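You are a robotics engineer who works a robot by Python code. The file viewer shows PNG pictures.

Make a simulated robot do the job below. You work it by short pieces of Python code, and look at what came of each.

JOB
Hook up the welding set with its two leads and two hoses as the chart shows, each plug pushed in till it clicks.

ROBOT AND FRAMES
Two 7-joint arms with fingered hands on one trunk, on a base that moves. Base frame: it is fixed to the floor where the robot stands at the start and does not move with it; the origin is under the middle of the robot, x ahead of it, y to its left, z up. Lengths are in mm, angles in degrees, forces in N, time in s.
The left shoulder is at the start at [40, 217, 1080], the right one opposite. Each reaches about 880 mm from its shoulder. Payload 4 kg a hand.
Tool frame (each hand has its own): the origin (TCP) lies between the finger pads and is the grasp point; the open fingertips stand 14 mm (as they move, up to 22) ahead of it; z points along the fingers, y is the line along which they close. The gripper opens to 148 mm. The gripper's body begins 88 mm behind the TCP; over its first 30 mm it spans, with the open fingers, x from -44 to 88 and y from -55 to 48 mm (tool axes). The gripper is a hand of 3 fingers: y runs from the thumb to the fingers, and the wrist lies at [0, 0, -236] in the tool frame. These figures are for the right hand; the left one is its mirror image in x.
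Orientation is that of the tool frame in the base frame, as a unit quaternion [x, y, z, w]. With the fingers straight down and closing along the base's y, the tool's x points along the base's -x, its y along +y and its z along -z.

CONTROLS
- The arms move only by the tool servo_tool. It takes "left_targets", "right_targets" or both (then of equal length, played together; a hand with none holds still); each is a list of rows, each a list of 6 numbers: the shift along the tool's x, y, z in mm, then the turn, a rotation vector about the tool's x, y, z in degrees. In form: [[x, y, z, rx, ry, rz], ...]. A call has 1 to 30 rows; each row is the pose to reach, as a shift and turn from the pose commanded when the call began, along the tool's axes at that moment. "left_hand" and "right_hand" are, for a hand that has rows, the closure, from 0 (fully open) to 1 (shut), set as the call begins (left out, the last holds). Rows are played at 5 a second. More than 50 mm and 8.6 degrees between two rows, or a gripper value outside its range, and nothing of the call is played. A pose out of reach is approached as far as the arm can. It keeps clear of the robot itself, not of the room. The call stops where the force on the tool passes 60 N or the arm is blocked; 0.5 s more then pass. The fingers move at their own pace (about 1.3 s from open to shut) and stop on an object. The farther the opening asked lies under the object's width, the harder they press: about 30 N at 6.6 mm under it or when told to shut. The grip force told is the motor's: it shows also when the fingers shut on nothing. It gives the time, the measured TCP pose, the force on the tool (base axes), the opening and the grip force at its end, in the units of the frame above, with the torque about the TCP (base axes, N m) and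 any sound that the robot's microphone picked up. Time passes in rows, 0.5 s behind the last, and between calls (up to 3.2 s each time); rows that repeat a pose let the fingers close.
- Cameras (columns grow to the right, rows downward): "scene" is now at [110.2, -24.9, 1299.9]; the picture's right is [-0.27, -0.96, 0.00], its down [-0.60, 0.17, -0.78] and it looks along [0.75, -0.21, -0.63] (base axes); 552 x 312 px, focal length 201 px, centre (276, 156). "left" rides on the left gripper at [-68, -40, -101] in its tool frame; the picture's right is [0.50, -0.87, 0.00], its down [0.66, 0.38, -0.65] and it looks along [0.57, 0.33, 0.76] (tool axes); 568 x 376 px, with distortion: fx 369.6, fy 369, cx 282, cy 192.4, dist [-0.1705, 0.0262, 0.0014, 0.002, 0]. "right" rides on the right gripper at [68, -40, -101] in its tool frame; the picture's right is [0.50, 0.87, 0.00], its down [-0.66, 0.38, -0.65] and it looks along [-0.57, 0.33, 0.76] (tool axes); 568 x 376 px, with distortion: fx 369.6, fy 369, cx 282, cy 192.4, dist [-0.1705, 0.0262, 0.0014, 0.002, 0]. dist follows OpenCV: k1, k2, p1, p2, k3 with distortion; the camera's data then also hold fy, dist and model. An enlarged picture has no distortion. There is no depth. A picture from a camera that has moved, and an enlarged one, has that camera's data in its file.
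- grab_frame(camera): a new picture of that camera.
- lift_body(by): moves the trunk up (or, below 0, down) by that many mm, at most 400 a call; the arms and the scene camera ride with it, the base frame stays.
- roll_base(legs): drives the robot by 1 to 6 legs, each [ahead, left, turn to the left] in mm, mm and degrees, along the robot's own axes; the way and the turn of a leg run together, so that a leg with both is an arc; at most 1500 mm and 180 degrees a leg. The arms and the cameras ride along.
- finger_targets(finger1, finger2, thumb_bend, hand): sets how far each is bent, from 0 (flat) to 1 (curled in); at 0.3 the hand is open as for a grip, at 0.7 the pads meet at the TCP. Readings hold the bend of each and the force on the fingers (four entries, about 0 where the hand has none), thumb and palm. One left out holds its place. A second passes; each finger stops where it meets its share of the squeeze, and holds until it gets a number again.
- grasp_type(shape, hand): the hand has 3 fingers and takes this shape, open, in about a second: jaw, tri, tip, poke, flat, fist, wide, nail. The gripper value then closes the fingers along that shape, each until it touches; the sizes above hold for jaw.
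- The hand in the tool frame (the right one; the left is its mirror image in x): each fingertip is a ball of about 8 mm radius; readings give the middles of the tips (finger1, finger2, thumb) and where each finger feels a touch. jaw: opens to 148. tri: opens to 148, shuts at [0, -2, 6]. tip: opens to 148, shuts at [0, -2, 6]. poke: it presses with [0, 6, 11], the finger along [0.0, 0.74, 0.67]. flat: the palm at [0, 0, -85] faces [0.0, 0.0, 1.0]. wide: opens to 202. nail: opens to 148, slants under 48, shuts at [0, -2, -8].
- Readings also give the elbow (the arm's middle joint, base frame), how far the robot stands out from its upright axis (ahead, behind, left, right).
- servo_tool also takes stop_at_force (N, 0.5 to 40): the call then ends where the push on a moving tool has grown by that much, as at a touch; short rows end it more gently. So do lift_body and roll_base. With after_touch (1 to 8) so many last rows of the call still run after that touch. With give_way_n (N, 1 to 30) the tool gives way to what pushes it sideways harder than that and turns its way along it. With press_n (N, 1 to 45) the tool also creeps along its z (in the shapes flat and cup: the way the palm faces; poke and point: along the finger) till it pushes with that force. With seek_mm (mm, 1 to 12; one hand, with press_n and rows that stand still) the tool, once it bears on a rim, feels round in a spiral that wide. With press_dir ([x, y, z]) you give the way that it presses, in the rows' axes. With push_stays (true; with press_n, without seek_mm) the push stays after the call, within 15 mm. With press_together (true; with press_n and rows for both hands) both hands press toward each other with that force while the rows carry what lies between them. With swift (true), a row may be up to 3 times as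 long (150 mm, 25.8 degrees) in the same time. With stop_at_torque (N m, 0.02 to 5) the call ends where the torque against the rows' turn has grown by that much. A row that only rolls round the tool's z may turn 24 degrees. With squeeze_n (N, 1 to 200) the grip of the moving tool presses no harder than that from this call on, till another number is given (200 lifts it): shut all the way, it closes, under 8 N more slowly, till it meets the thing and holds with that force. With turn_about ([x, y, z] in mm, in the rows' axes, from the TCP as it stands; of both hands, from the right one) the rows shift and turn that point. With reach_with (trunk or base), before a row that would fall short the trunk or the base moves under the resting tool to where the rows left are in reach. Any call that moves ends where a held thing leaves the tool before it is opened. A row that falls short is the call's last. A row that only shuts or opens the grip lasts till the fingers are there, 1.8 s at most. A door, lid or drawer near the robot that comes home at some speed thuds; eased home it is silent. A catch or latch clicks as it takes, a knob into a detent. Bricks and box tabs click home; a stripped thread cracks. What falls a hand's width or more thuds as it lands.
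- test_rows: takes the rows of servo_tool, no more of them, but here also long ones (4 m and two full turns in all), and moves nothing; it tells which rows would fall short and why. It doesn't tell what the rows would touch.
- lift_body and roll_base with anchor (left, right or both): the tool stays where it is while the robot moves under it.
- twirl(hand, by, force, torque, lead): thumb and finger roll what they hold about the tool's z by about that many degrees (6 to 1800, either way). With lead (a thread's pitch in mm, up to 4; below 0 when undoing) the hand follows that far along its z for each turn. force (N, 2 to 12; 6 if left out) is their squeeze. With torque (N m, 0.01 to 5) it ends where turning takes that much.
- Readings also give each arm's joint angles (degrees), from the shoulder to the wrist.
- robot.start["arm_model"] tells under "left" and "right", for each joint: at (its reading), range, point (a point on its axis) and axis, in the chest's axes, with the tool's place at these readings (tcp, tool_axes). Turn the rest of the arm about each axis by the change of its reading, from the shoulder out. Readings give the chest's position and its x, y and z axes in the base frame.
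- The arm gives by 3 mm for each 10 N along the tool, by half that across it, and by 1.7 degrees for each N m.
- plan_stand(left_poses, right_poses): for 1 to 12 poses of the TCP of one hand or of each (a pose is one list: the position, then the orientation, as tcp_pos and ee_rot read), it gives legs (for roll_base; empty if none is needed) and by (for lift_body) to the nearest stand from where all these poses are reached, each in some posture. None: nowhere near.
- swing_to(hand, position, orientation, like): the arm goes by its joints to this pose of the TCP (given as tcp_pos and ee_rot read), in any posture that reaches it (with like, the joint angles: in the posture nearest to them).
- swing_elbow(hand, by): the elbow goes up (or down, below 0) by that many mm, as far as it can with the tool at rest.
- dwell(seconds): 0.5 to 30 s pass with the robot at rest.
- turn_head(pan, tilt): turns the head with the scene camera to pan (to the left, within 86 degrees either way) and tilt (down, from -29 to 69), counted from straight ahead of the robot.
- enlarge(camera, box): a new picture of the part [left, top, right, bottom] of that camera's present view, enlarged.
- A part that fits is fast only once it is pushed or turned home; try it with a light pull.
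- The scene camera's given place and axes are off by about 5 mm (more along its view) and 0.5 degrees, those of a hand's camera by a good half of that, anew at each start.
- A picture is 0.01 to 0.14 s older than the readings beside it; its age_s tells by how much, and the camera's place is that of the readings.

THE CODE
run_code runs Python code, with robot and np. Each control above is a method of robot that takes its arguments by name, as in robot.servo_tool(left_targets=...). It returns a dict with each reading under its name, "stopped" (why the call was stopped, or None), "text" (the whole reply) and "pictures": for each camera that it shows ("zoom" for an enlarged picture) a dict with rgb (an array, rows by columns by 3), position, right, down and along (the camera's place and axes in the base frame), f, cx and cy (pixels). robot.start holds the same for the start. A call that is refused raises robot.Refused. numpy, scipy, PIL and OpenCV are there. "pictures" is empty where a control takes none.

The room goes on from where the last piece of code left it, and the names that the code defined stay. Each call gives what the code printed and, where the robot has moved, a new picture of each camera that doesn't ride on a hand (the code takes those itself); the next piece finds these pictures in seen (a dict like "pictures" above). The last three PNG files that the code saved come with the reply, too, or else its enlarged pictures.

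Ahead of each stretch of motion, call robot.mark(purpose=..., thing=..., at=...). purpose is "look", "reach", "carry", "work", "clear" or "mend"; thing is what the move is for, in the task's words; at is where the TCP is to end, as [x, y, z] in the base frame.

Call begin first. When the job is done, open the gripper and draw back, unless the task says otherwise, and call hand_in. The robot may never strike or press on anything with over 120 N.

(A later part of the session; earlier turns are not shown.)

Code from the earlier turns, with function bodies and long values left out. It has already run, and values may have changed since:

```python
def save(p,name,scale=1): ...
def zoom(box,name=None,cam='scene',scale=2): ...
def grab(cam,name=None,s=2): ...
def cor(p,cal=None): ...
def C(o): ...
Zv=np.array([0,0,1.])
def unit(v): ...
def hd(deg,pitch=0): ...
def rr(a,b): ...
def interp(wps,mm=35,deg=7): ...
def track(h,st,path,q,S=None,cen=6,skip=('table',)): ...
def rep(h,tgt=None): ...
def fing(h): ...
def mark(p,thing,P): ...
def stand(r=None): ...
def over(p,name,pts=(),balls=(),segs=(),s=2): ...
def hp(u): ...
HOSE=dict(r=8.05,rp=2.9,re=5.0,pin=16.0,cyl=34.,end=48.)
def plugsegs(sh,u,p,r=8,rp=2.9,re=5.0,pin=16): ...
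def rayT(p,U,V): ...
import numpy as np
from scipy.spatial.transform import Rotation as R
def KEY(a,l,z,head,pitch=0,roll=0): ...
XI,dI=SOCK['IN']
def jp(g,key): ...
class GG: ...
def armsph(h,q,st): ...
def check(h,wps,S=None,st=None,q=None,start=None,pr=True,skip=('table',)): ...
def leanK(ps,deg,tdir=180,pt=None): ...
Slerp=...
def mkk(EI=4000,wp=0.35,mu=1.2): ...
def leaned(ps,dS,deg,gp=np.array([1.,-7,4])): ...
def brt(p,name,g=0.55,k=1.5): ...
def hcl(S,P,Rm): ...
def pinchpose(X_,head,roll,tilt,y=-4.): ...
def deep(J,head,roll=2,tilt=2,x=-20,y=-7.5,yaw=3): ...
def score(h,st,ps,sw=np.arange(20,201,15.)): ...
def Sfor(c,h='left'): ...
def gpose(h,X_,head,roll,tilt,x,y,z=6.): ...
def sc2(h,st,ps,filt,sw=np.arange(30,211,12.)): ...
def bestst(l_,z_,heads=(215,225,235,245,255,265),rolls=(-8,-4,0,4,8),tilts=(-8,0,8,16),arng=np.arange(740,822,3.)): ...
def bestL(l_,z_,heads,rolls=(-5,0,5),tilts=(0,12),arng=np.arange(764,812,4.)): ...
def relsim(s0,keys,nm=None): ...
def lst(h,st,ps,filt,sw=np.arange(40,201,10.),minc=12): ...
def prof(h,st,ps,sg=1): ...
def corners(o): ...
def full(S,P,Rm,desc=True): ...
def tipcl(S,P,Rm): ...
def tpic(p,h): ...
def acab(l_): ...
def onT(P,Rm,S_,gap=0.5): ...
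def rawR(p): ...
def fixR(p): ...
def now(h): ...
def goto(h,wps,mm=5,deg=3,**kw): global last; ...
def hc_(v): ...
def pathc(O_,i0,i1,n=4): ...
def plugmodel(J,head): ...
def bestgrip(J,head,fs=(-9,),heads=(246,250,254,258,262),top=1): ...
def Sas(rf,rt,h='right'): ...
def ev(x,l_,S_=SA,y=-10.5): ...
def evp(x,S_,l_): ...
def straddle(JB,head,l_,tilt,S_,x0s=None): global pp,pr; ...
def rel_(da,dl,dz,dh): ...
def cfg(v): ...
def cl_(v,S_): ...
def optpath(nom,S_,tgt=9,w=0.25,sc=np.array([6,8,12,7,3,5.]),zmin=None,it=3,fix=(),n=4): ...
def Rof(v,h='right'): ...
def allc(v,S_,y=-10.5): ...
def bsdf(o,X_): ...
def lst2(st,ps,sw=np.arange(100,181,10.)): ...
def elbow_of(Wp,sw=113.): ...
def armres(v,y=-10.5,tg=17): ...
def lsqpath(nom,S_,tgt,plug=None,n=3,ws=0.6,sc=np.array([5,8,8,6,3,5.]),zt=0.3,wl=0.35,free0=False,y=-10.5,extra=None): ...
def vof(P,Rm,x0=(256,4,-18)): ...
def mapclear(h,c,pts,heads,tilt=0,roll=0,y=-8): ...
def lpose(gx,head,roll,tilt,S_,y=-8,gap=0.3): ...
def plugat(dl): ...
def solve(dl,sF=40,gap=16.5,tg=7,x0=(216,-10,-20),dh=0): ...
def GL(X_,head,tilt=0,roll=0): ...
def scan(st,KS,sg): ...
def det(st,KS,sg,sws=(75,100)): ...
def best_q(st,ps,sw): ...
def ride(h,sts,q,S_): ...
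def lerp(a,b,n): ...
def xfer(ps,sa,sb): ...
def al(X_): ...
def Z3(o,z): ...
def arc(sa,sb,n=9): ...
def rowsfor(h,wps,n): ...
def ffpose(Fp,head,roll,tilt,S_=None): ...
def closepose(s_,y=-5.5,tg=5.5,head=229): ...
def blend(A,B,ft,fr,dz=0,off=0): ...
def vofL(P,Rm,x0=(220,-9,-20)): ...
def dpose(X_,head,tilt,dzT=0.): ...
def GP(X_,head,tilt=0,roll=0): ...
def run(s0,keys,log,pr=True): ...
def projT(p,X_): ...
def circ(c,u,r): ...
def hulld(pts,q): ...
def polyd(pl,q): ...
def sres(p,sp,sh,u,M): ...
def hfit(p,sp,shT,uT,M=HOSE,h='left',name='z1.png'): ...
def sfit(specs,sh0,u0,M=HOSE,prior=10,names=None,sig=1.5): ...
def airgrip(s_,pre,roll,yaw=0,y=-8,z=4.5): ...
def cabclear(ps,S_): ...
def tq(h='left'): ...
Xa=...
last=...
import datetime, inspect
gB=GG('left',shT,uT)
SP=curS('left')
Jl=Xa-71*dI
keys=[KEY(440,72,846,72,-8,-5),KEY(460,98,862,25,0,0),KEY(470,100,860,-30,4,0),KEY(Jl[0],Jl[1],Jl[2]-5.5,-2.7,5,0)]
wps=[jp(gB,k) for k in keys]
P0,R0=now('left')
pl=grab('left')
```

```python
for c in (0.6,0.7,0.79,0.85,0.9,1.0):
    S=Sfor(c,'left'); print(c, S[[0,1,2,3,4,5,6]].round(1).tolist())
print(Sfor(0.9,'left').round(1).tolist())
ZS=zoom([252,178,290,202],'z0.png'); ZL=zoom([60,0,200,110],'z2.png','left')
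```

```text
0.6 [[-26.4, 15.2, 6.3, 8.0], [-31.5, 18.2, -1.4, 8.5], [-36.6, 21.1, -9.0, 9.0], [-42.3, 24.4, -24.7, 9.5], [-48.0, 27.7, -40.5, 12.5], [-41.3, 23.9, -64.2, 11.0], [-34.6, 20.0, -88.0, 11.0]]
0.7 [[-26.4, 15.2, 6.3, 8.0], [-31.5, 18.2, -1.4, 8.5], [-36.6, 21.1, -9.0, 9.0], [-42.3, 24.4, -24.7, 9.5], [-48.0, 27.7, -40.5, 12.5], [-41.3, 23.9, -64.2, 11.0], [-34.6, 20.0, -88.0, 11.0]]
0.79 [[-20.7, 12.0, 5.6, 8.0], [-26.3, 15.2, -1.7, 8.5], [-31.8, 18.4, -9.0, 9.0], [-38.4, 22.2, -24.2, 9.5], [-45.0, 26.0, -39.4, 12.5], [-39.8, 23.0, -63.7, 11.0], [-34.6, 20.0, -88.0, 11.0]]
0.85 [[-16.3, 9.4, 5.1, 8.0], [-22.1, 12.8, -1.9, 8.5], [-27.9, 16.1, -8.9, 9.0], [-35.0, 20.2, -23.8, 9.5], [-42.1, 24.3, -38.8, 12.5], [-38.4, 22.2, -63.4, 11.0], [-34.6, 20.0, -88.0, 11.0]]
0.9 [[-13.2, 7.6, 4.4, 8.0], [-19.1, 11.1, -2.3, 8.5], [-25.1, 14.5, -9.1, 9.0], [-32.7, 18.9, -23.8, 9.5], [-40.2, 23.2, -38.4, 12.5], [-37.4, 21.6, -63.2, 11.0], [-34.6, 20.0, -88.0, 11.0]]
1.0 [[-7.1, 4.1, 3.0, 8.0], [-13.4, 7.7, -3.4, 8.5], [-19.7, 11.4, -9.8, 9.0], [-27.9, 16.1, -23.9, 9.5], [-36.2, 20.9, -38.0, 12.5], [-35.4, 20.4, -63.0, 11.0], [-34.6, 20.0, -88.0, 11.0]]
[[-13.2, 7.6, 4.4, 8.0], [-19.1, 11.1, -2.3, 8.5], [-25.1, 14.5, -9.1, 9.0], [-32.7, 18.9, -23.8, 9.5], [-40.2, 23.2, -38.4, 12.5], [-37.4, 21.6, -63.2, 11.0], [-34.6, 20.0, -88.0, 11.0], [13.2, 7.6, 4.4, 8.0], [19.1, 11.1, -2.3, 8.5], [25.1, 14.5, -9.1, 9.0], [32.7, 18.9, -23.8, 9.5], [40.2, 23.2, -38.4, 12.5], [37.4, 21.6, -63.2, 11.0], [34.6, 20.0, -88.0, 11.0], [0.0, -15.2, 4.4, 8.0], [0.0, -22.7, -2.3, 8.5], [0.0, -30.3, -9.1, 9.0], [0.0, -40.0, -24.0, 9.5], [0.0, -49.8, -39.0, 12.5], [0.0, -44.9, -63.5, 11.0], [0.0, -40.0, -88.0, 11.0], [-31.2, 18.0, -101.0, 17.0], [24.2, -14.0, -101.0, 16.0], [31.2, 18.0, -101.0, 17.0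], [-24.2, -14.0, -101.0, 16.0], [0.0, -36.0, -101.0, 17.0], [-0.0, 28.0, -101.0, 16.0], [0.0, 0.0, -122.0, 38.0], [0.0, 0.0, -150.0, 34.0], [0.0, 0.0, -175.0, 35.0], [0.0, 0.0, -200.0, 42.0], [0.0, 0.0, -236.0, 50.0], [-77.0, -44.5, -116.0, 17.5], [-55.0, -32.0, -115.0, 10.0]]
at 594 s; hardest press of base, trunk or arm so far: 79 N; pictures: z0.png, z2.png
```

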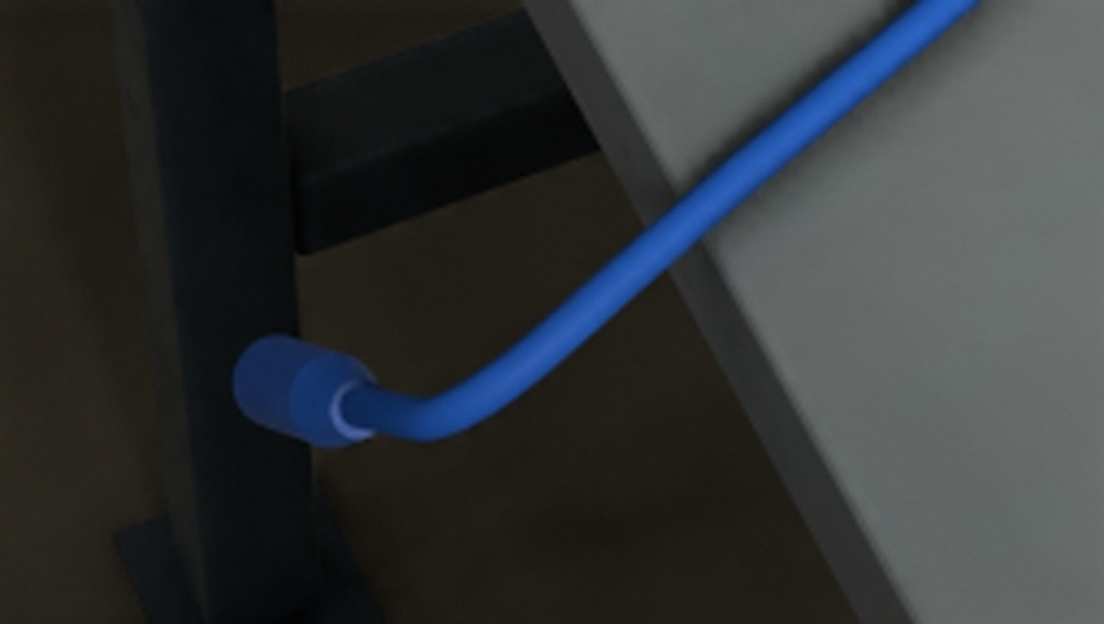

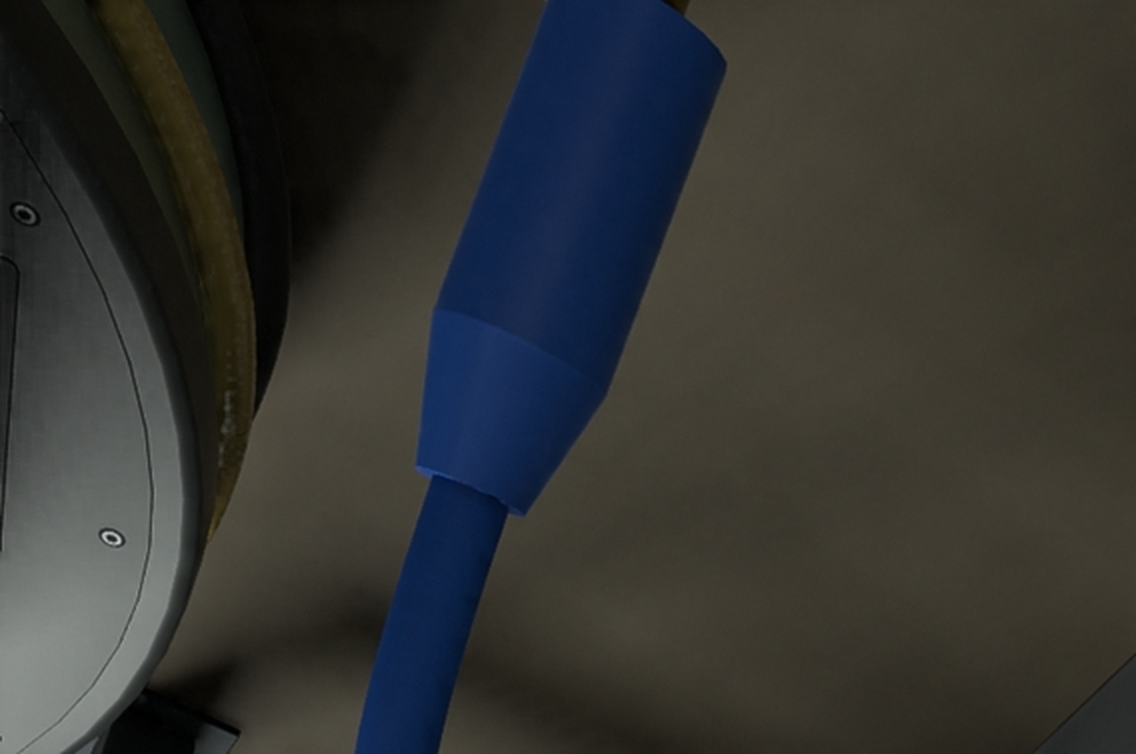

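```python
spL=dict(body=[(417,466),(425,390),(434,311),(490,157),(545,3),(726,64),(668,228),(608,393),(566,454),(525,515),(705,28)],rear=[(440,473),(480,490),(512,510)],ring=[(470,316),(520,333),(570,360)])
spS=dict(body=[(233,383),(241,357),(268,337),(292,337),(335,350),(362,368),(335,447),(300,440),(255,423),(238,403)],rear=[(332,410),(343,385),(342,433)],ring=[(293,398),(305,368),(300,428)])
# triangulate junction
def tri2(pa,qa,pb,qb):
    oa,da=rayT(pa,*qa); ob,db=rayT(pb,*qb)
    t=np.linalg.lstsq(np.c_[da,-db],ob-oa,rcond=None)[0]; A_,B_=oa+t[0]*da,ob+t[1]*db; return (A_+B_)/2,np.linalg.norm(A_-B_)
try:
    Jq,e=tri2(ZL,(471,490),ZS,(355,408)); Sq,e2=tri2(ZL,(638,22),ZS,(275,380)); print(Jq,e,Sq,e2,hp(unit(Sq-Jq)),np.linalg.norm(Sq-Jq))
    shB,uB=sfit([(ZL,spL),(ZS,spS)],Sq,unit(Sq-Jq),names=['z1.png','z3.png']); JB=shB-48*uB; print(JB,shB,hp(uB))
    shB1,uB1=sfit([(ZL,spL)],Sq,unit(Sq-Jq)); print(shB1-48*uB1,hp(uB1))
except Exception as ex:
    import traceback; traceback.print_exc()
```

```text
[435.8  14.6 768.1] 3.270618380493266 [432.1  47.4 734.4] 2.6644696449822343 (96.5, -45.5) 47.10471528291996
res px [-1, -3, -5, -6, -6, 0, 1, 1, 0, 1, 0, 3, 3, 6, 2, 1, 1, 13, 10, 1, -6, -8, -17, 4, 8, 11, 13, 15, 9, 14, 11, 7, 11] sd [0.2, 0.2, 0.3, 0.3, 1.0]
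[437.6  14.  767.5] [433.6  47.4 733.3] (96.9, -45.5)
res px [0, -1, -1, -2, -1, -3, -2, -1, -2, 0, 2, 2, 2, 5, 0, 3, 3] sd [0.2, 0.7, 0.9, 0.3, 1.2]
[438.   13.1 766.4] (96.7, -44.7)
at 594 s; hardest press of base, trunk or arm so far: 79 N; pictures: z1.png, z3.png
```

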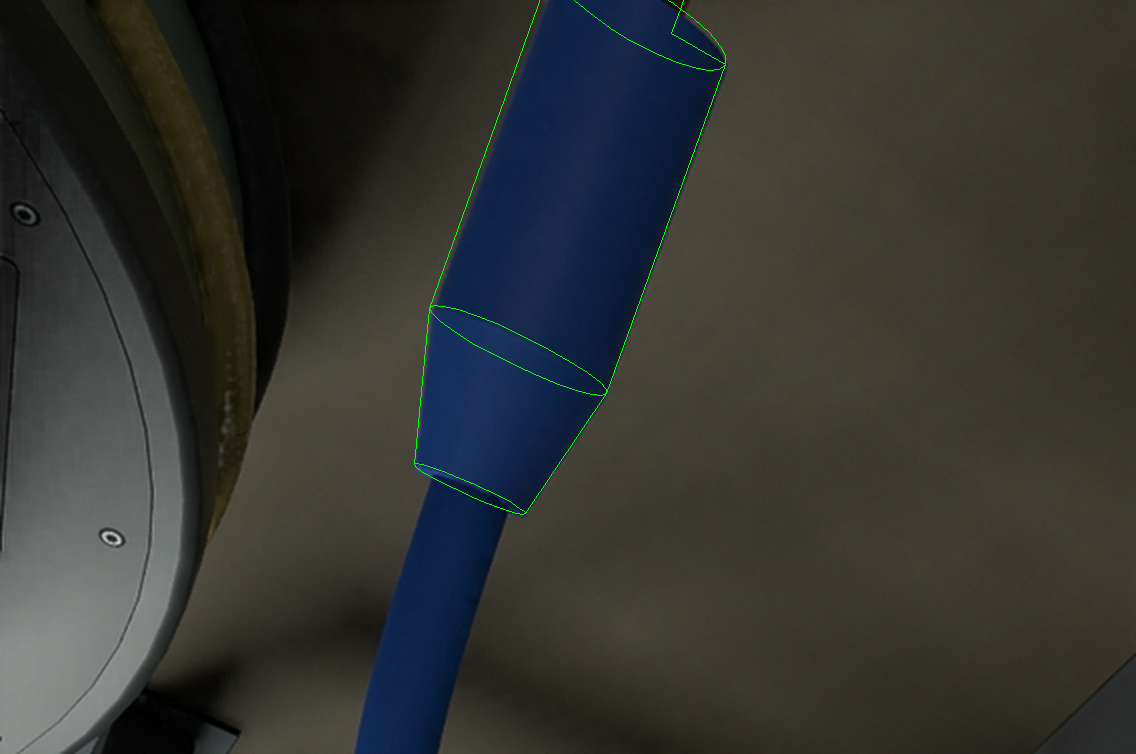

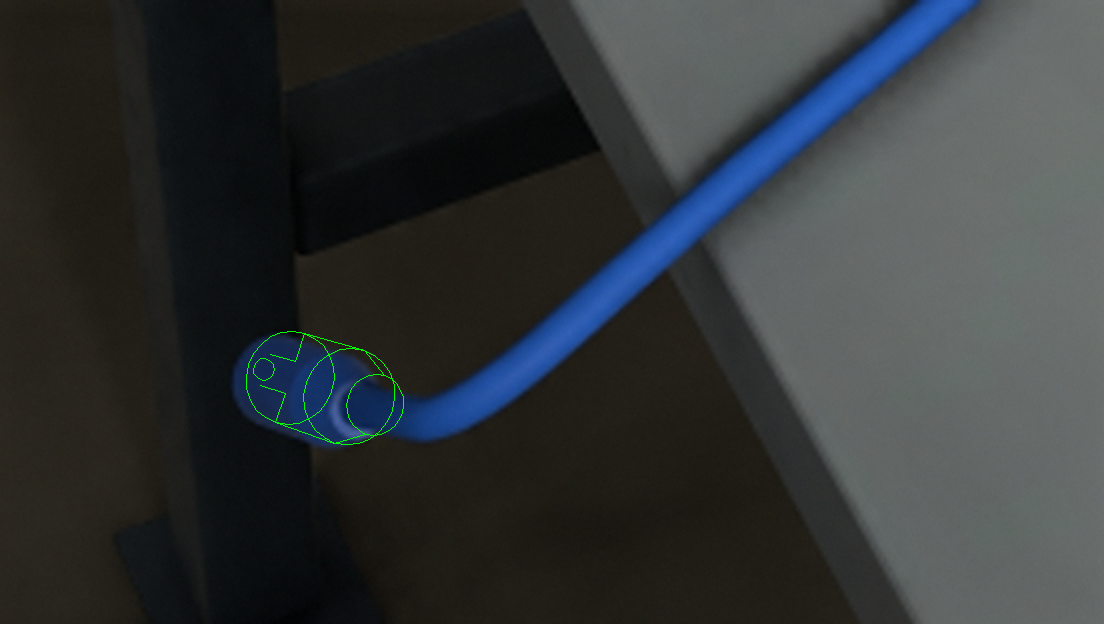

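```python
JB=shB1-48*uB1+al([-0.3,0.4,0.5]); uB=uB1
def gfrom(J_,u_,s_,pre,psi,roll,gp):
    "hand pose: plug point s_ at tool gp, plug direction in tool given by yaw psi (toward thumb) and prelean"
    ut=al([np.cos(np.radians(pre))*np.cos(np.radians(psi)),-np.cos(np.radians(pre))*np.sin(np.radians(psi)),np.sin(np.radians(pre))])
    zt=unit(al([0,0,1.])-ut*ut[2]); Ft=np.c_[ut,np.cross(zt,ut),zt]
    zw=unit(-Zv+u_*u_[2]); zw=R.from_rotvec(u_*np.radians(roll)).apply(zw); Fw=np.c_[u_,np.cross(zw,u_),zw]
    Rm=Fw@Ft.T; return J_+s_*u_-Rm@al(gp),Rm
G=gfrom(JB,uB,27.,7,8,-10,[1.,-6.,8.5])
print(G[0].round(1),G[1].round(2), airgrip(27,7,-10,8,-6,8.5))
pre=(G[0]-G[1][:,2]*32,G[1])
P0,R0=now('left')
mid=(al([452,72,835.]),Slerp([0,1],R.from_matrix([R0,G[1]]))(0.6).as_matrix())
wps=[mid,pre,G]; S7=Sfor(0.72,'left')
print(rr(R0,G[1]))
o=check('left',wps,S=S7,skip=())
blk=al([(446,-120,805),(380,-20,745),(358,89,733),(378,144,771),(386,165,786),(430,235,835),(490,280,858)],float) if False else np.array([(446,-120,805),(380,-20,745),(358,89,733),(378,144,771),(386,165,786),(430,235,835),(490,280,858)],float)
def dline(S_,ps,L):
    C_=ps[0]+S_[:,:3]@ps[1].T; Q=np.vstack([np.linspace(a,b,20) for a,b in zip(L[:-1],L[1:])])
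    D=np.linalg.norm(C_[:,None]-Q[None],axis=2)-S_[:,3:4]; i=np.unravel_index(D.argmin(),D.shape); return round(D.min(),1),int(i[0])
print([dline(S7,p,blk) for p in interp([(P0,R0)]+wps,15,15)])
print([dline(S7,p,np.array([JB-35*uB,JB+64*uB])) for p in interp([(P0,R0)]+wps,10,15)])
```

```text
[439.1  37.3 756.4] [[-0.3  0.9  0.2]
 [ 0.7  0.4 -0.6]
 [-0.6  0.  -0.8]] (array([439.9,  38. , 755.4]), array([[-0. ,  1. ,  0.2],
       [ 0.8,  0.1, -0.6],
       [-0.6,  0.1, -0.8]]))
132.7039641107894
check {'err': 38.5, 'arm': (115.4, 'board', 12, 30), 'hand': (14.9, 'table', 3, 30), 'marg': 3} [  37.   47.  -62.    7.  161. -104.  -21.] sw -77
[(np.float64(91.1), 18), (np.float64(73.5), 18), (np.float64(57.7), 18), (np.float64(42.7), 16), (np.float64(28.5), 16), (np.float64(18.5), 16), (np.float64(10.2), 14), (np.float64(8.8), 14), (np.float64(13.6), 7), (np.float64(-5.3), 9), (np.float64(0.0), 10), (np.float64(1.9), 11), (np.float64(5.1), 11), (np.float64(9.0), 14), (np.float64(14.5), 14), (np.float64(20.6), 11), (np.float64(23.8), 12), (np.float64(27.2), 12), (np.float64(31.2), 12), (np.float64(35.3), 12), (np.float64(39.9), 12), (np.float64(43.4), 23), (np.float64(38.3), 15), (np.float64(31.7), 16), (np.float64(26.2), 16)]
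[(np.float64(108.5), 0), (np.float64(111.4), 0), (np.float64(114.6), 0), (np.float64(118.1), 0), (np.float64(121.8), 0), (np.float64(125.7), 0), (np.float64(129.8), 0), (np.float64(134.1), 0), (np.float64(138.5), 0), (np.float64(143.1), 0), (np.float64(147.9), 0), (np.float64(152.8), 0), (np.float64(157.8), 0), (np.float64(162.9), 0), (np.float64(168.4), 0), (np.float64(159.6), 0), (np.float64(151.0), 0), (np.float64(142.5), 0), (np.float64(134.1), 0), (np.float64(125.7), 0), (np.float64(117.3), 0), (np.float64(109.0), 0), (np.float64(100.8), 0), (np.float64(92.6), 0), (np.float64(84.5), 0), (np.float64(76.5), 0), (np.float64(68.6), 0), (np.float64(60.8), 0), (np.float64(53.2), 0), (np.float64(45.7), 0), (np.float64(38.6), 0), (np.float64(32.0), 0), (np.float64(25.1), 7), (np.float64(18.4), 7), (np.float64(12.5), 7), (np.float64(8.3), 7)]
at 594 s; hardest press of base, trunk or arm so far: 79 N; pictures: none, as the robot has not moved
```

```python
A_=np.array
JB=shB1-48*uB1+A_([-0.3,0.4,0.5]); uB=uB1
def gfrom(J_,u_,s_,pre,psi,roll,gp):
    "hand pose: plug point s_ at tool gp, plug direction in tool given by yaw psi (toward thumb) and prelean"
    ut=np.array([np.cos(np.radians(pre))*np.cos(np.radians(psi)),-np.cos(np.radians(pre))*np.sin(np.radians(psi)),np.sin(np.radians(pre))])
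    zt=unit(np.array([0,0,1.])-ut*ut[2]); Ft=np.c_[ut,np.cross(zt,ut),zt]
    zw=unit(-Zv+u_*u_[2]); zw=R.from_rotvec(u_*np.radians(roll)).apply(zw); Fw=np.c_[u_,np.cross(zw,u_),zw]
    Rm=Fw@Ft.T; return J_+s_*u_-Rm@np.array(gp),Rm
P0,R0=now('left'); S7=Sfor(0.72,'left')
for roll in (-20,-10,0):
  for pr_ in (7,):
    G=gfrom(JB,uB,27.,pr_,8,roll,[1.,-6.,8.5])
    pre=(G[0]-G[1][:,2]*32,G[1])
    mid=(A_([455,76,830.]),Slerp([0,1],R.from_matrix([R0,G[1]]))(0.6).as_matrix())
    wps=[mid,pre,G]
    print(roll,G[0].round(1),G[1][:,2].round(2),rr(R0,G[1]))
    o=check('left',wps,S=S7,skip=())
    print(min(dline(S7,p,blk) for p in interp([(P0,R0)]+wps,15,15)),[float(dline(S7,p,np.array([JB-35*uB,JB+64*uB]))[0]) for p in interp([(P0,R0)]+wps,10,15)])
```

```text
-20 [437.5  37.6 756.8] [ 0.4 -0.5 -0.8] 118.0229062584715
check {'err': 0.3, 'arm': (130.0, 'board', 12, 9), 'hand': (12.9, 'table', 7, 16), 'marg': 3} [ 18.  61. -50.  42. 159. -77. -41.] sw 109
(np.float64(15.1), 17) [96.8, 88.7, 81.5, 75.1, 69.7, 65.1, 59.1, 53.4, 47.8, 42.5, 37.1, 32.0, 26.9, 20.2, 14.3, 10.1, 8.9]
-10 [439.2  37.4 756.4] [ 0.2 -0.6 -0.8] 114.64496832379629
check {'err': 0.3, 'arm': (111.9, 'board', 12, 16), 'hand': (8.2, 'table', 9, 17), 'marg': 5} [ 31.  56. -61.  30. 158. -90. -36.] sw 108
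(np.float64(22.3), 16) [97.1, 89.1, 81.9, 75.5, 69.8, 64.7, 57.9, 51.4, 45.0, 38.8, 32.8, 26.9, 20.2, 14.3, 10.1, 8.9]
0 [440.8  37.  755.7] [ 0.1 -0.6 -0.8] 111.77158089374124
check {'err': 6.6, 'arm': (79.2, 'board', 12, 25), 'hand': (1.5, 'table', 11, 19), 'marg': 4} [  41.   49.  -74.   16.  160. -102.  -35.] sw 111
(np.float64(27.6), 16) [97.4, 89.6, 82.4, 75.9, 69.9, 64.6, 57.7, 51.0, 44.6, 38.4, 32.5, 26.9, 20.2, 14.3, 10.1, 8.9]
at 594 s; hardest press of base, trunk or arm so far: 79 N; pictures: none, as the robot has not moved
```

```python
st=stand(); print(st)
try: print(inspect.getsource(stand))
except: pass
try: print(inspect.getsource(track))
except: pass
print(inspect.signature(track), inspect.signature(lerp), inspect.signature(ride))
```

```text
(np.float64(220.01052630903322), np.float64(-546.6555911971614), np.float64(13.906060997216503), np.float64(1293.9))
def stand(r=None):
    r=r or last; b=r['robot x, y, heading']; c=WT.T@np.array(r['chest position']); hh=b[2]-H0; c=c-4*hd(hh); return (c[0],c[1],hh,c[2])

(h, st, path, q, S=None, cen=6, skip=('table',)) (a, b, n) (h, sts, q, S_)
at 594 s; hardest press of base, trunk or arm so far: 79 N; pictures: none, as the robot has not moved
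```

```python
def toolplug(s_,pre,psi,gp):
    ut=np.array([np.cos(np.radians(pre))*np.cos(np.radians(psi)),-np.cos(np.radians(pre))*np.sin(np.radians(psi)),np.sin(np.radians(pre))])
    return np.array(gp)+(48-s_)*ut,ut
sh_,u_=toolplug(27,7,8,[1,-4,8]); g_=GG('left',sh_,u_)
keys=[KEY(440,55,840,75,-12,-8),KEY(460,95,862,25,0,0),KEY(475,95,860,-50,4,0),KEY(Jl[0],Jl[1],Jl[2]-9,-2.7,9,0)]
w2=[jp(g_,k) for k in keys]
for dz in (0,-50,-100):
  for roll in (-18,-12):
    G=gfrom(JB,uB,27.,7,8,roll,[1.,-6.,8.5]); pre=(G[0]-G[1][:,2]*30,G[1])
    mid=(A_([450,72,830.]),Slerp([0,1],R.from_matrix([R0,G[1]]))(0.6).as_matrix())
    s2=(*st[:3],st[3]+dz); print(dz,roll,min(dline(S7,p,blk) for p in interp([(P0,R0),mid,pre,G],15,15)))
    o=check('left',[mid,pre,G],S=S7,st=s2,skip=())
    o=check('left',w2,S=SP,st=s2,skip=(),q=o['q'][-1],start=G)
```

```text
0 -18 (np.float64(16.6), 17)
check {'err': 0.3, 'arm': (130.4, 'board', 12, 9), 'hand': (15.0, 'table', 8, 17), 'marg': 4} [ 20.  60. -51.  40. 157. -80. -39.] sw 108
check {'err': 0.3, 'arm': (105.9, 'board', 12, 35), 'hand': (12.1, 'torch', 18, 35), 'marg': 11} [  32.   75.  -54.   78.  105.  -60. -102.] sw 101
0 -12 (np.float64(21.4), 17)
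check {'err': 0.3, 'arm': (119.6, 'board', 12, 16), 'hand': (11.5, 'table', 9, 17), 'marg': 5} [ 28.  57. -59.  33. 157. -87. -37.] sw 108
check {'err': 0.3, 'arm': (105.9, 'board', 12, 34), 'hand': (12.1, 'torch', 18, 34), 'marg': 12} [  36.   76.  -61.   78.  106.  -58. -103.] sw 104
-50 -18 (np.float64(16.6), 17)
check {'err': 0.3, 'arm': (130.3, 'board', 12, 9), 'hand': (15.0, 'table', 8, 17), 'marg': 4} [ 16.  69. -49.  56. 157. -75. -33.] sw 111
check {'err': 0.3, 'arm': (105.9, 'board', 12, 35), 'hand': (12.1, 'torch', 18, 35), 'marg': 12} [ 30.  79. -46.  83. 107. -68. -97.] sw 97
-50 -12 (np.float64(21.4), 17)
check {'err': 0.3, 'arm': (119.6, 'board', 12, 16), 'hand': (11.5, 'table', 9, 17), 'marg': 5} [ 27.  67. -60.  51. 157. -81. -31.] sw 112
check {'err': 0.3, 'arm': (105.9, 'board', 12, 34), 'hand': (12.1, 'torch', 18, 34), 'marg': 12} [ 37.  80. -56.  83. 108. -65. -98.] sw 101
-100 -18 (np.float64(16.6), 17)
check {'err': 0.3, 'arm': (130.3, 'board', 12, 9), 'hand': (15.0, 'table', 8, 17), 'marg': 3} [ 13.  76. -46.  66. 157. -73. -29.] sw 113
check {'err': 0.3, 'arm': (105.9, 'board', 12, 35), 'hand': (12.1, 'torch', 18, 35), 'marg': 12} [ 27.  81. -37.  87. 110. -77. -93.] sw 93
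-100 -12 (np.float64(21.4), 17)
check {'err': 0.3, 'arm': (119.6, 'board', 12, 16), 'hand': (11.5, 'table', 9, 17), 'marg': 4} [ 29.  75. -62.  62. 158. -79. -26.] sw 113
check {'err': 0.3, 'arm': (105.9, 'board', 12, 34), 'hand': (12.1, 'torch', 18, 34), 'marg': 11} [ 41.  83. -54.  87. 111. -73. -94.] sw 97
at 594 s; hardest press of base, trunk or arm so far: 79 N; pictures: none, as the robot has not moved
```

```python
G=gfrom(JB,uB,27.,7,8,-15,[1.,-6.,8.5]); pre=(G[0]-G[1][:,2]*30,G[1])
mid=(A_([450,72,830.]),Slerp([0,1],R.from_matrix([R0,G[1]]))(0.6).as_matrix())
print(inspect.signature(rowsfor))
def rows_now(h,wps,mm,deg):
    P0,R0=now(h); pts=[(P0,R0)]+list(wps); rows=[]
    for (Pa,Ra),(Pb,Rb) in zip(pts[:-1],pts[1:]):
        n=int(np.ceil(max(np.linalg.norm(Pb-Pa)/mm,rr(Ra,Rb)/deg,1e-3))); s_=Slerp([0,1],R.from_matrix([Ra,Rb]))
        for k in range(1,n+1):
            Pk=Pa+(Pb-Pa)*k/n; Rk=s_(k/n).as_matrix(); rows.append([*map(float,R0.T@(Pk-P0)),*map(float,np.degrees(R.from_matrix(R0.T@Rk).as_rotvec()))])
    return rows
near=(G[0]-G[1][:,2]*10,G[1])
rws=rows_now('left',[mid,pre,near,G],9,6.5); print(len(rws))
tr=robot.test_rows(left_targets=rws); print(tr['text'][:600])
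if 'short' not in tr['text'] or 'no row' in tr['text'].lower():
    pass
```

```text
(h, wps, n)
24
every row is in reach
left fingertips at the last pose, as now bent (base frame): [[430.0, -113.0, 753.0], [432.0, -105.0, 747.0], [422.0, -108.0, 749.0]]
at 594 s; hardest press of base, trunk or arm so far: 79 N; pictures: scene
```

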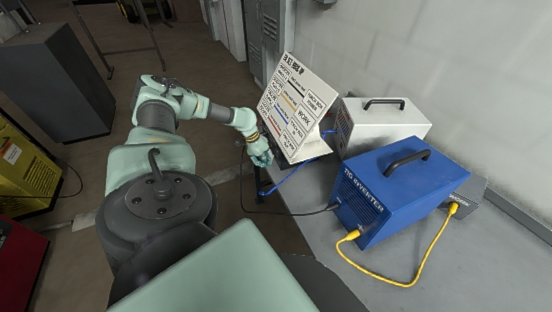

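```python
mark('mend','blue hose plug (slipped, hanging)',G[0])
goto('left',[mid,pre,near,G],mm=9,deg=6.5,hold=2,left_hand=0.72)
P_,R_=now('left'); print(R_.T@(P_-G[0]), rr(R_,G[1]))
ZL=zoom([200,60,370,250],'z0.png','left')
Pp,Rp=tpic(ZL,'left'); over(ZL,'z1.png',segs=plugsegs(JB+48*uB,uB,cor(ZL) if False else ZL,HOSE['r'],HOSE['rp'],HOSE['re'],HOSE['pin']))
```

```text
left stop None t 599.4 P [436.9  39.1 754.9] F [-0.2  0.2  0.1] T [-0.  0.  0.] q [ 24.  59. -55.  38. 158. -83. -38.] sw 109 elbow [ 231.   -9. 1114.] 
  >> left_mean force: [0.18, 0.28, -0.22]
  >> right_mean force: [-0.31, 0.22, -0.2]
  >> left joints allow a turn about the tool's z of: [140.0, -210.0]
  >> hardest press of base, trunk or arm so far: 79 N
  >> stops so far: 2
left tips [[-25.3, 13.9, 5.7], [24.9, 13.8, 6.1], [0.6, -28.7, 6.0]] bend [0.59, 0.59, 0.59] ff [0.1, 0.1, 0.0, 0.0, 0.0, 0.1] w 40.4 gf 0.2
[ 0.4 -1.7  1.1] 0.25263804939705287
at 599 s; hardest press of base, trunk or arm so far: 79 N; pictures: scene, z0.png, z1.png
```

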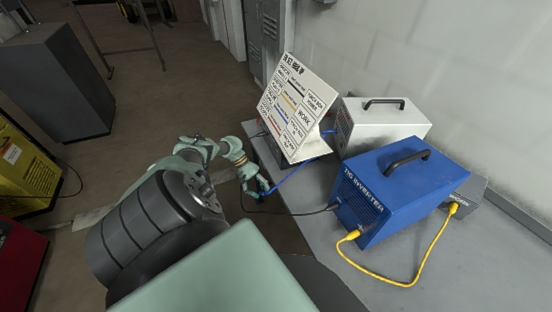

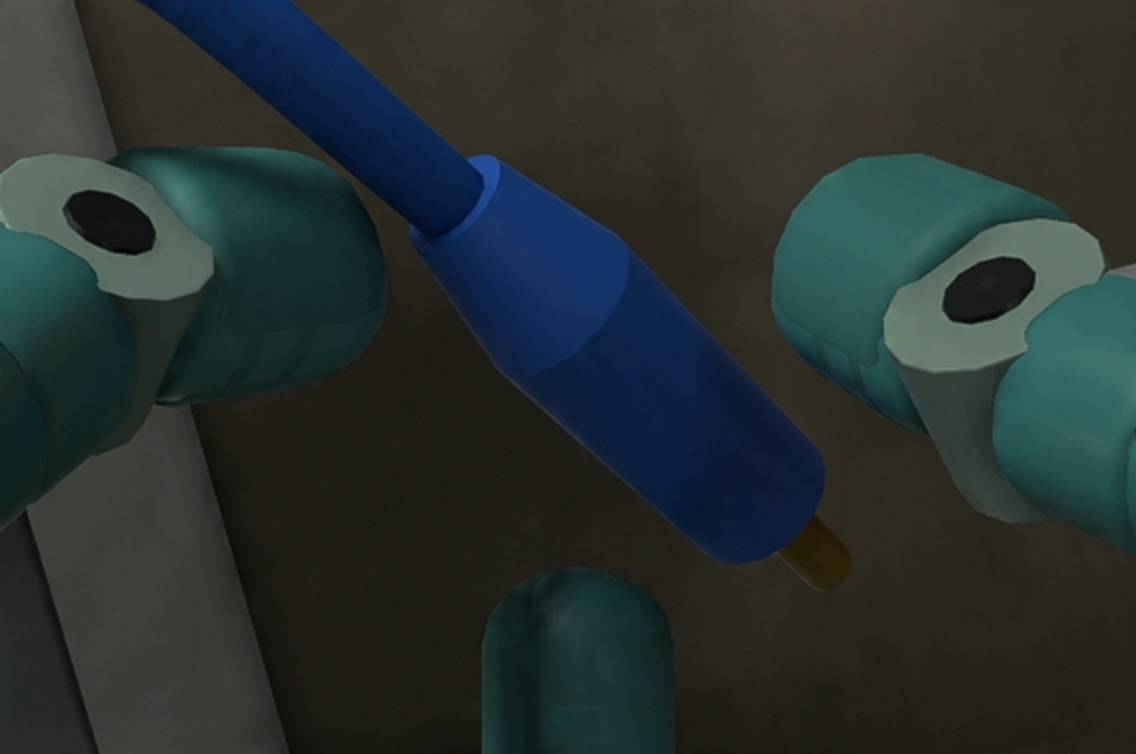

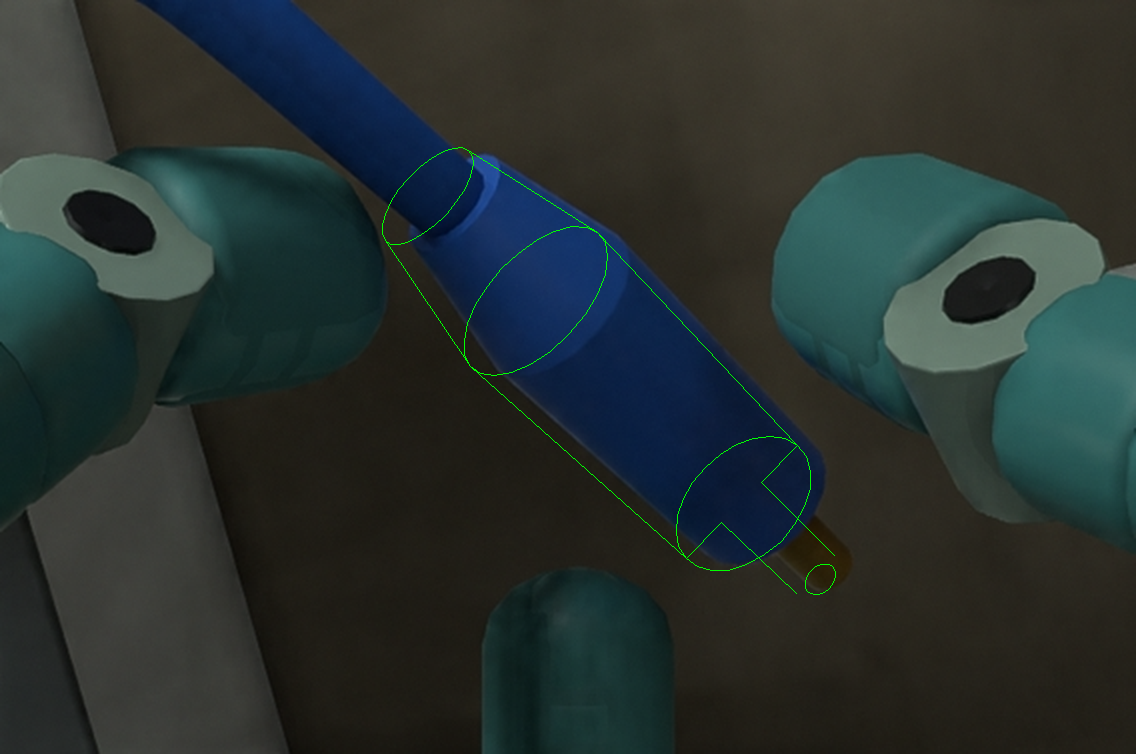

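```python
sp=dict(body=[(409,237),(452,302),(498,372),(600,460),(700,549),(735,564),(775,555),(812,515),(826,475),(818,450),(720,343),(624,242),(560,198),(495,157)],
        rear=[(499,175),(488,210),(460,238),(428,251)],ring=[(629,268),(612,315),(572,358),(525,375)],pin=[(779,555),(815,587),(833,588),(849,574),(851,555),(817,518)])
sh0,u0=toolplug(27,7,8,[1,-4,8])
shT1,uT1=hfit(ZL,sp,sh0,u0)
Jt=shT1-48*uT1; print(Jt-Jt[0]/uT1[0]*uT1, -Jt[0]/uT1[0])
```

```text
res px [1, -1, 1, -1, 0, 0, 3, 0, 1, -1, 0, -1, 1, 1, -1, -1, 0, 0, -1, -1, 2, 2, 1, 1, 1, 0, 1, 2] sd [0.2, 0.1, 0.5, 0.2, 0.3]
sh [433.8  47.5 729.3] (96.3, -45.8) | tool sh [23.6 -8.2 13. ] J [-23.4  -1.5   6. ] yaw 8.1 prelean 8.4
[ 0.  -4.8  9.5] 23.908399879873702
at 599 s; hardest press of base, trunk or arm so far: 79 N; pictures: z1.png
```

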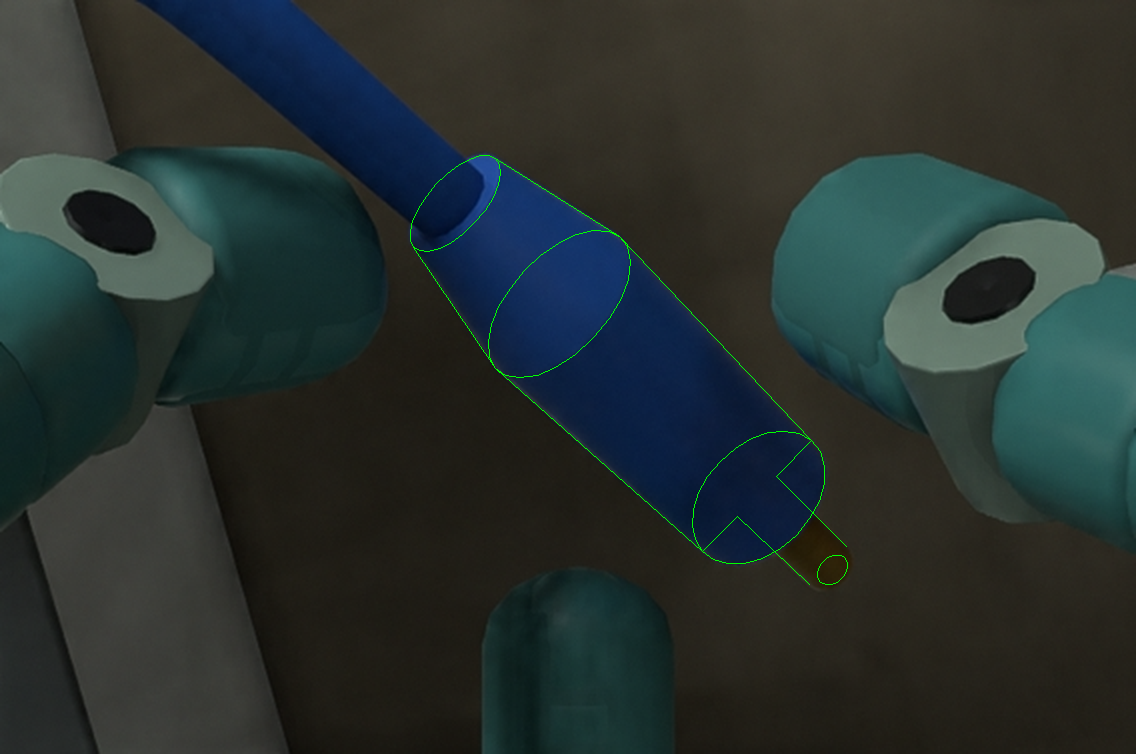

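```python
P_,R_=now('left')
goto('left',[(P_+R_@A_([3.,1.2,2.1]),R_)],mm=2,hold=1,left_hand=0.77)
last=robot.finger_targets(finger1=0.65,finger2=0.68,thumb_bend=0.8,hand='left'); rep('left'); fing('left'); print(last.get('left_touch'))
ZL=zoom([200,60,370,250],'z0.png','left')
```

```text
left stop None t 600.4 P [439.9  39.8 751.2] F [-0.4 -0.4  0.4] T [-0.   0.1  0. ] q [ 23.  58. -50.  35. 154. -86. -37.] sw 104 elbow [ 237.  -15. 1101.] 
  >> left joints allow a turn about the tool's z of: [140.0, -210.0]
  >> hardest press of base, trunk or arm so far: 79 N
  >> stops so far: 2
left tips [[-22.3, 12.9, 6.6], [20.9, 11.9, 4.4], [0.3, -24.9, 6.0]] bend [0.61, 0.61, 0.61] ff [0.0, 0.0, 0.1, 0.1, 0.0, 0.1] w 34.2 gf 0.0
left stop None t 601.4 P [439.7  39.9 751.1] F [-0.7  0.3  0. ] T [ 0. -0. -0.] q [ 23.  58. -50.  35. 154. -86. -37.] sw 104 elbow [ 237.  -15. 1101.] 
  >> left_mean force: [-0.34, 0.01, -0.16]
  >> left_touch: [[-16.9, 9.9, 6.0], [14.2, 11.5, 10.4], [-0.2, -4.2, 6.0]]
  >> right_mean force: [0.14, -0.13, 0.13]
  >> hardest press of base, trunk or arm so far: 79 N
  >> stops so far: 2
left tips [[-17.8, 15.3, 9.2], [14.8, 15.8, 9.9], [0.4, -8.4, 4.0]] bend [0.61, 0.62, 0.68] ff [12.7, 10.1, 0.1, 0.0, 22.4, 0.1] w 15.1 gf 22.2
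[[-16.9, 9.9, 6.0], [14.2, 11.5, 10.4], [-0.2, -4.2, 6.0]]
at 601 s; hardest press of base, trunk or arm so far: 79 N; pictures: scene, z0.png
```

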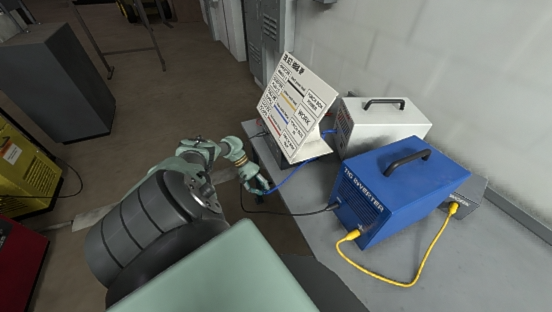

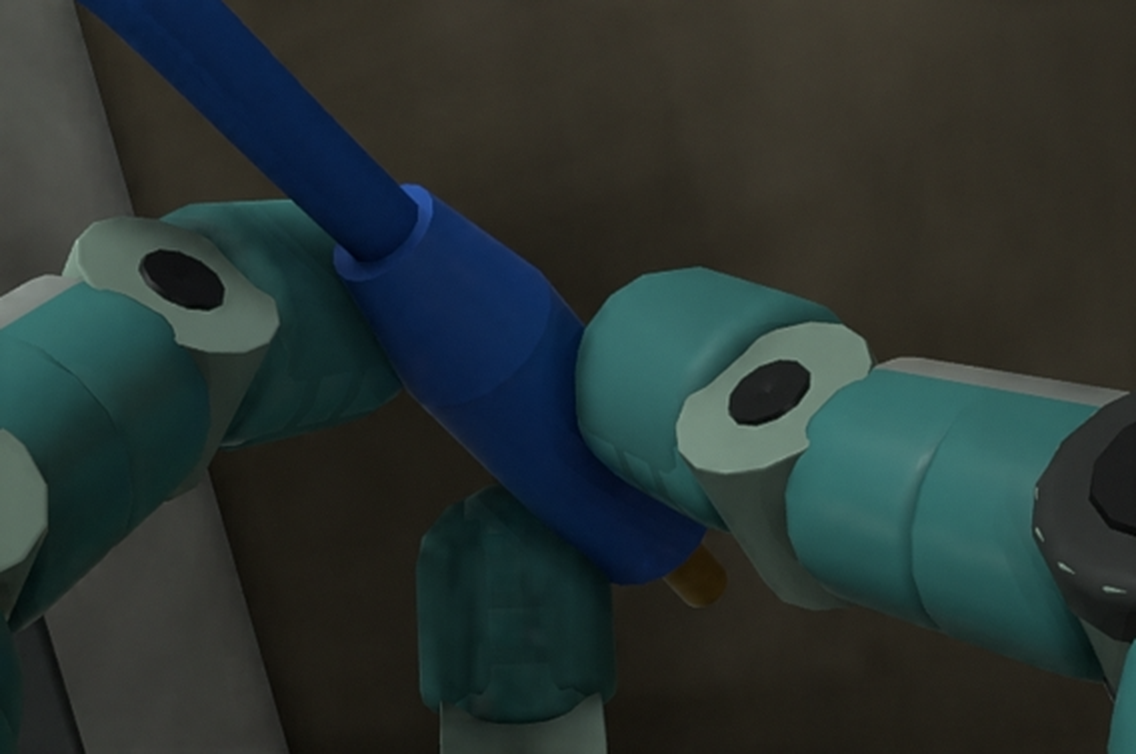

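```python
sp=dict(body=[(333,262),(345,286),(402,384),(440,425),(520,503),(612,583),(640,584),(680,565),(700,540),(582,325),(544,273),(485,231),(422,187)],
        rear=[(432,205),(421,240),(392,268),(358,281)],ring=[(553,300),(538,350),(500,388),(455,404)],pin=[(663,576),(690,604),(706,606),(722,594),(725,573),(703,546)])
shT1,uT1=hfit(ZL,sp,shT1+A_([-3,8,-2]),uT1)
Jt=shT1-48*uT1; print(Jt-Jt[0]/uT1[0]*uT1, -Jt[0]/uT1[0])
```

```text
res px [0, 0, 0, 0, 0, -1, 0, 0, -1, -2, 1, 0, 0, -1, -1, 1, 0, -1, -1, 1, 0, 1, 0, 1, 3, 2, 2] sd [0.3, 0.1, 0.5, 0.2, 0.3]
sh [447.2  50.2 730.9] (82.9, -48.1) | tool sh [21.1  3.8 14. ] J [-25.6   4.    2.7] yaw 0.3 prelean 13.6
[0.  3.9 8.9] 26.300134184988252
at 601 s; hardest press of base, trunk or arm so far: 79 N; pictures: z1.png
```

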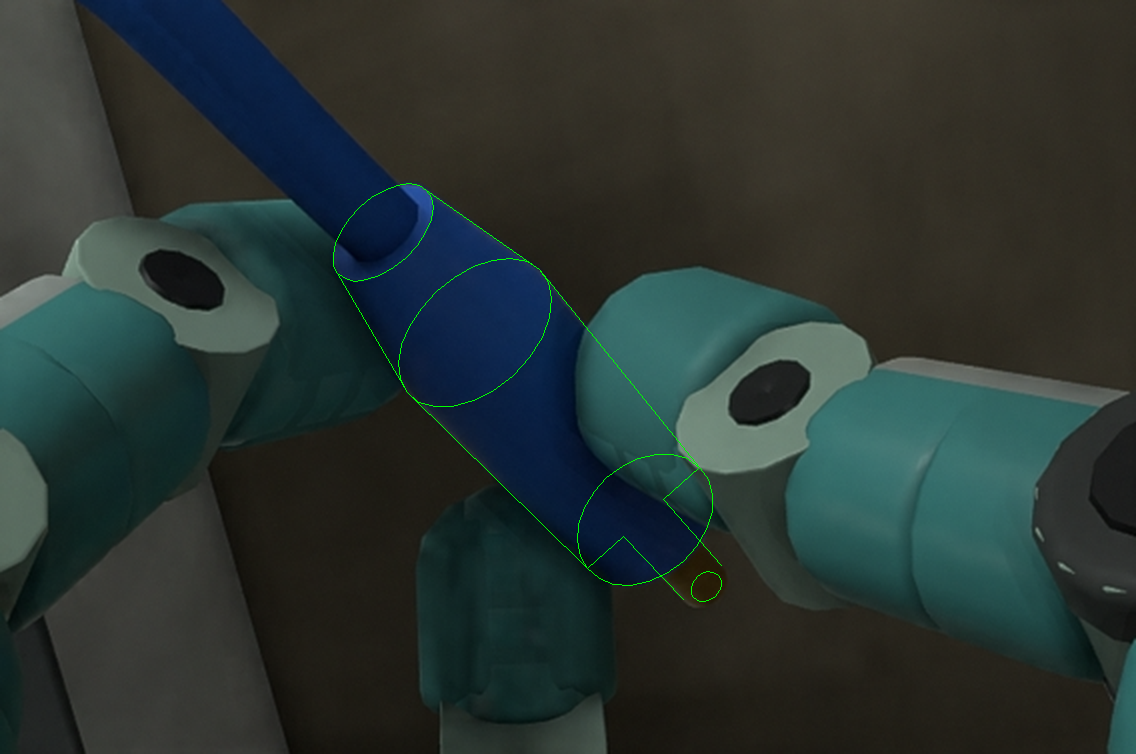

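```python
uB=hd(96.3,-45.8); JB=A_([433.8,47.5,729.3])-48*uB
G=gfrom(JB,uB,22.5,5,5,-15,[0.,-6.5,7.8]); P_,R_=now('left'); print(R_.T@(G[0]-P_),np.degrees(R.from_matrix(R_.T@G[1]).as_rotvec()))
mark('mend','blue hose plug (grip)',G[0])
goto('left',[(P_,R_),(P_,R_),G],mm=1.5,deg=1.2,hold=1,left_hand=0.78)
last=robot.finger_targets(finger1=0.65,finger2=0.67,hand='left'); fing('left'); print(last.get('left_touch'))
ZL=zoom([200,60,370,250],'z0.png','left')
```

```text
[-4.5  0.2  0.9] [-0.2 -3.4 -3.2]
left stop None t 604.2 P [440.4  36.5 753.1] F [ 0.  -0.1  0.6] T [-0. -0.  0.] q [ 24.  53. -39.  28. 149. -96. -32.] sw 92 elbow [ 254.  -24. 1087.] 
  >> left joints allow a turn about the tool's z of: [140.0, -200.0]
  >> hardest press of base, trunk or arm so far: 79 N
  >> stops so far: 2
left tips [[-21.0, 12.0, 5.9], [21.3, 11.8, 6.0], [0.4, -24.3, 5.9]] bend [0.61, 0.61, 0.61] ff [0.0, 0.0, 0.0, 0.1, 0.0, 0.1] w 32.6 gf 0.0
left tips [[-15.0, 9.2, 5.9], [12.4, 7.2, 6.6], [0.4, -24.3, 5.9]] bend [0.65, 0.67, 0.61] ff [0.0, 0.0, 0.0, 0.0, 0.0, 0.0] w 21.1 gf 0.0
None
at 605 s; hardest press of base, trunk or arm so far: 79 N; pictures: scene, z0.png
```

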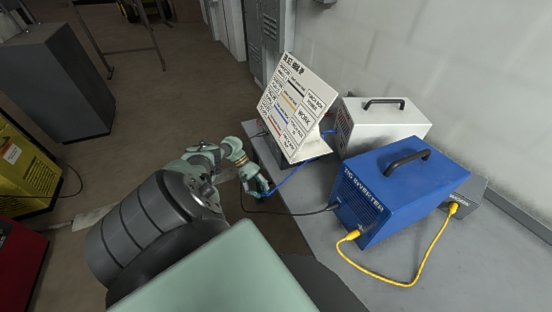

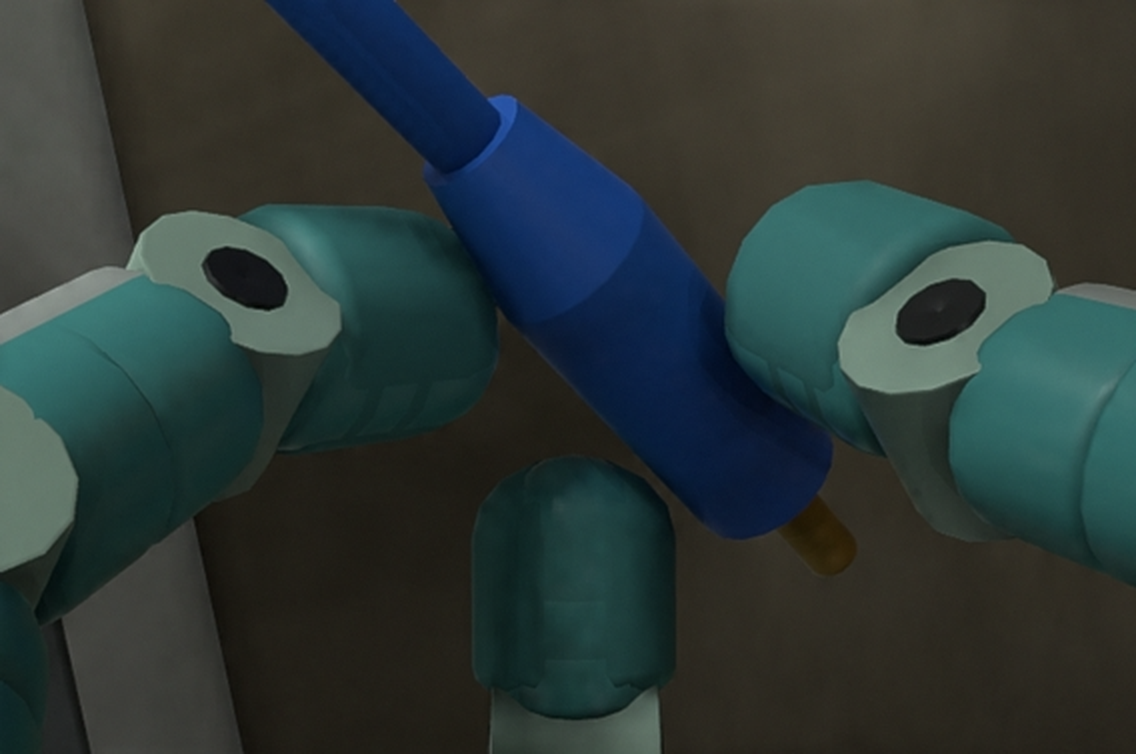

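```python
sp=dict(body=[(423,175),(460,243),(501,315),(600,420),(700,524),(735,539),(775,530),(815,499),(832,460),(826,433),(700,270),(638,194),(575,143),(512,96)],
        rear=[(516,112),(505,143),(475,172),(445,188)],ring=[(644,215),(625,262),(585,303),(535,323)],pin=[(783,529),(815,571),(835,575),(853,562),(856,542),(819,496)])
sh0,u0=toolplug(22.5,5,5,[0,-6.5,8])
shT1,uT1=hfit(ZL,sp,sh0,u0)
Jt=shT1-48*uT1; print(Jt-Jt[0]/uT1[0]*uT1, -Jt[0]/uT1[0])
```

```text
res px [0, 0, 0, 1, 1, -1, 0, 2, 0, -4, 0, -1, 2, 2, -6, -2, 0, 1, -1, 0, 2, 1, 1, 1, 1, 0, 1, 2] sd [0.2, 0.1, 0.4, 0.2, 0.3]
sh [434.5  42.2 730.1] (98.0, -46.2) | tool sh [ 20.9 -10.   12.6] J [-26.6  -4.9   8.1] yaw 6.2 prelean 5.5
[ 0.  -7.7 10.6] 26.871246625483863
at 605 s; hardest press of base, trunk or arm so far: 79 N; pictures: z1.png
```

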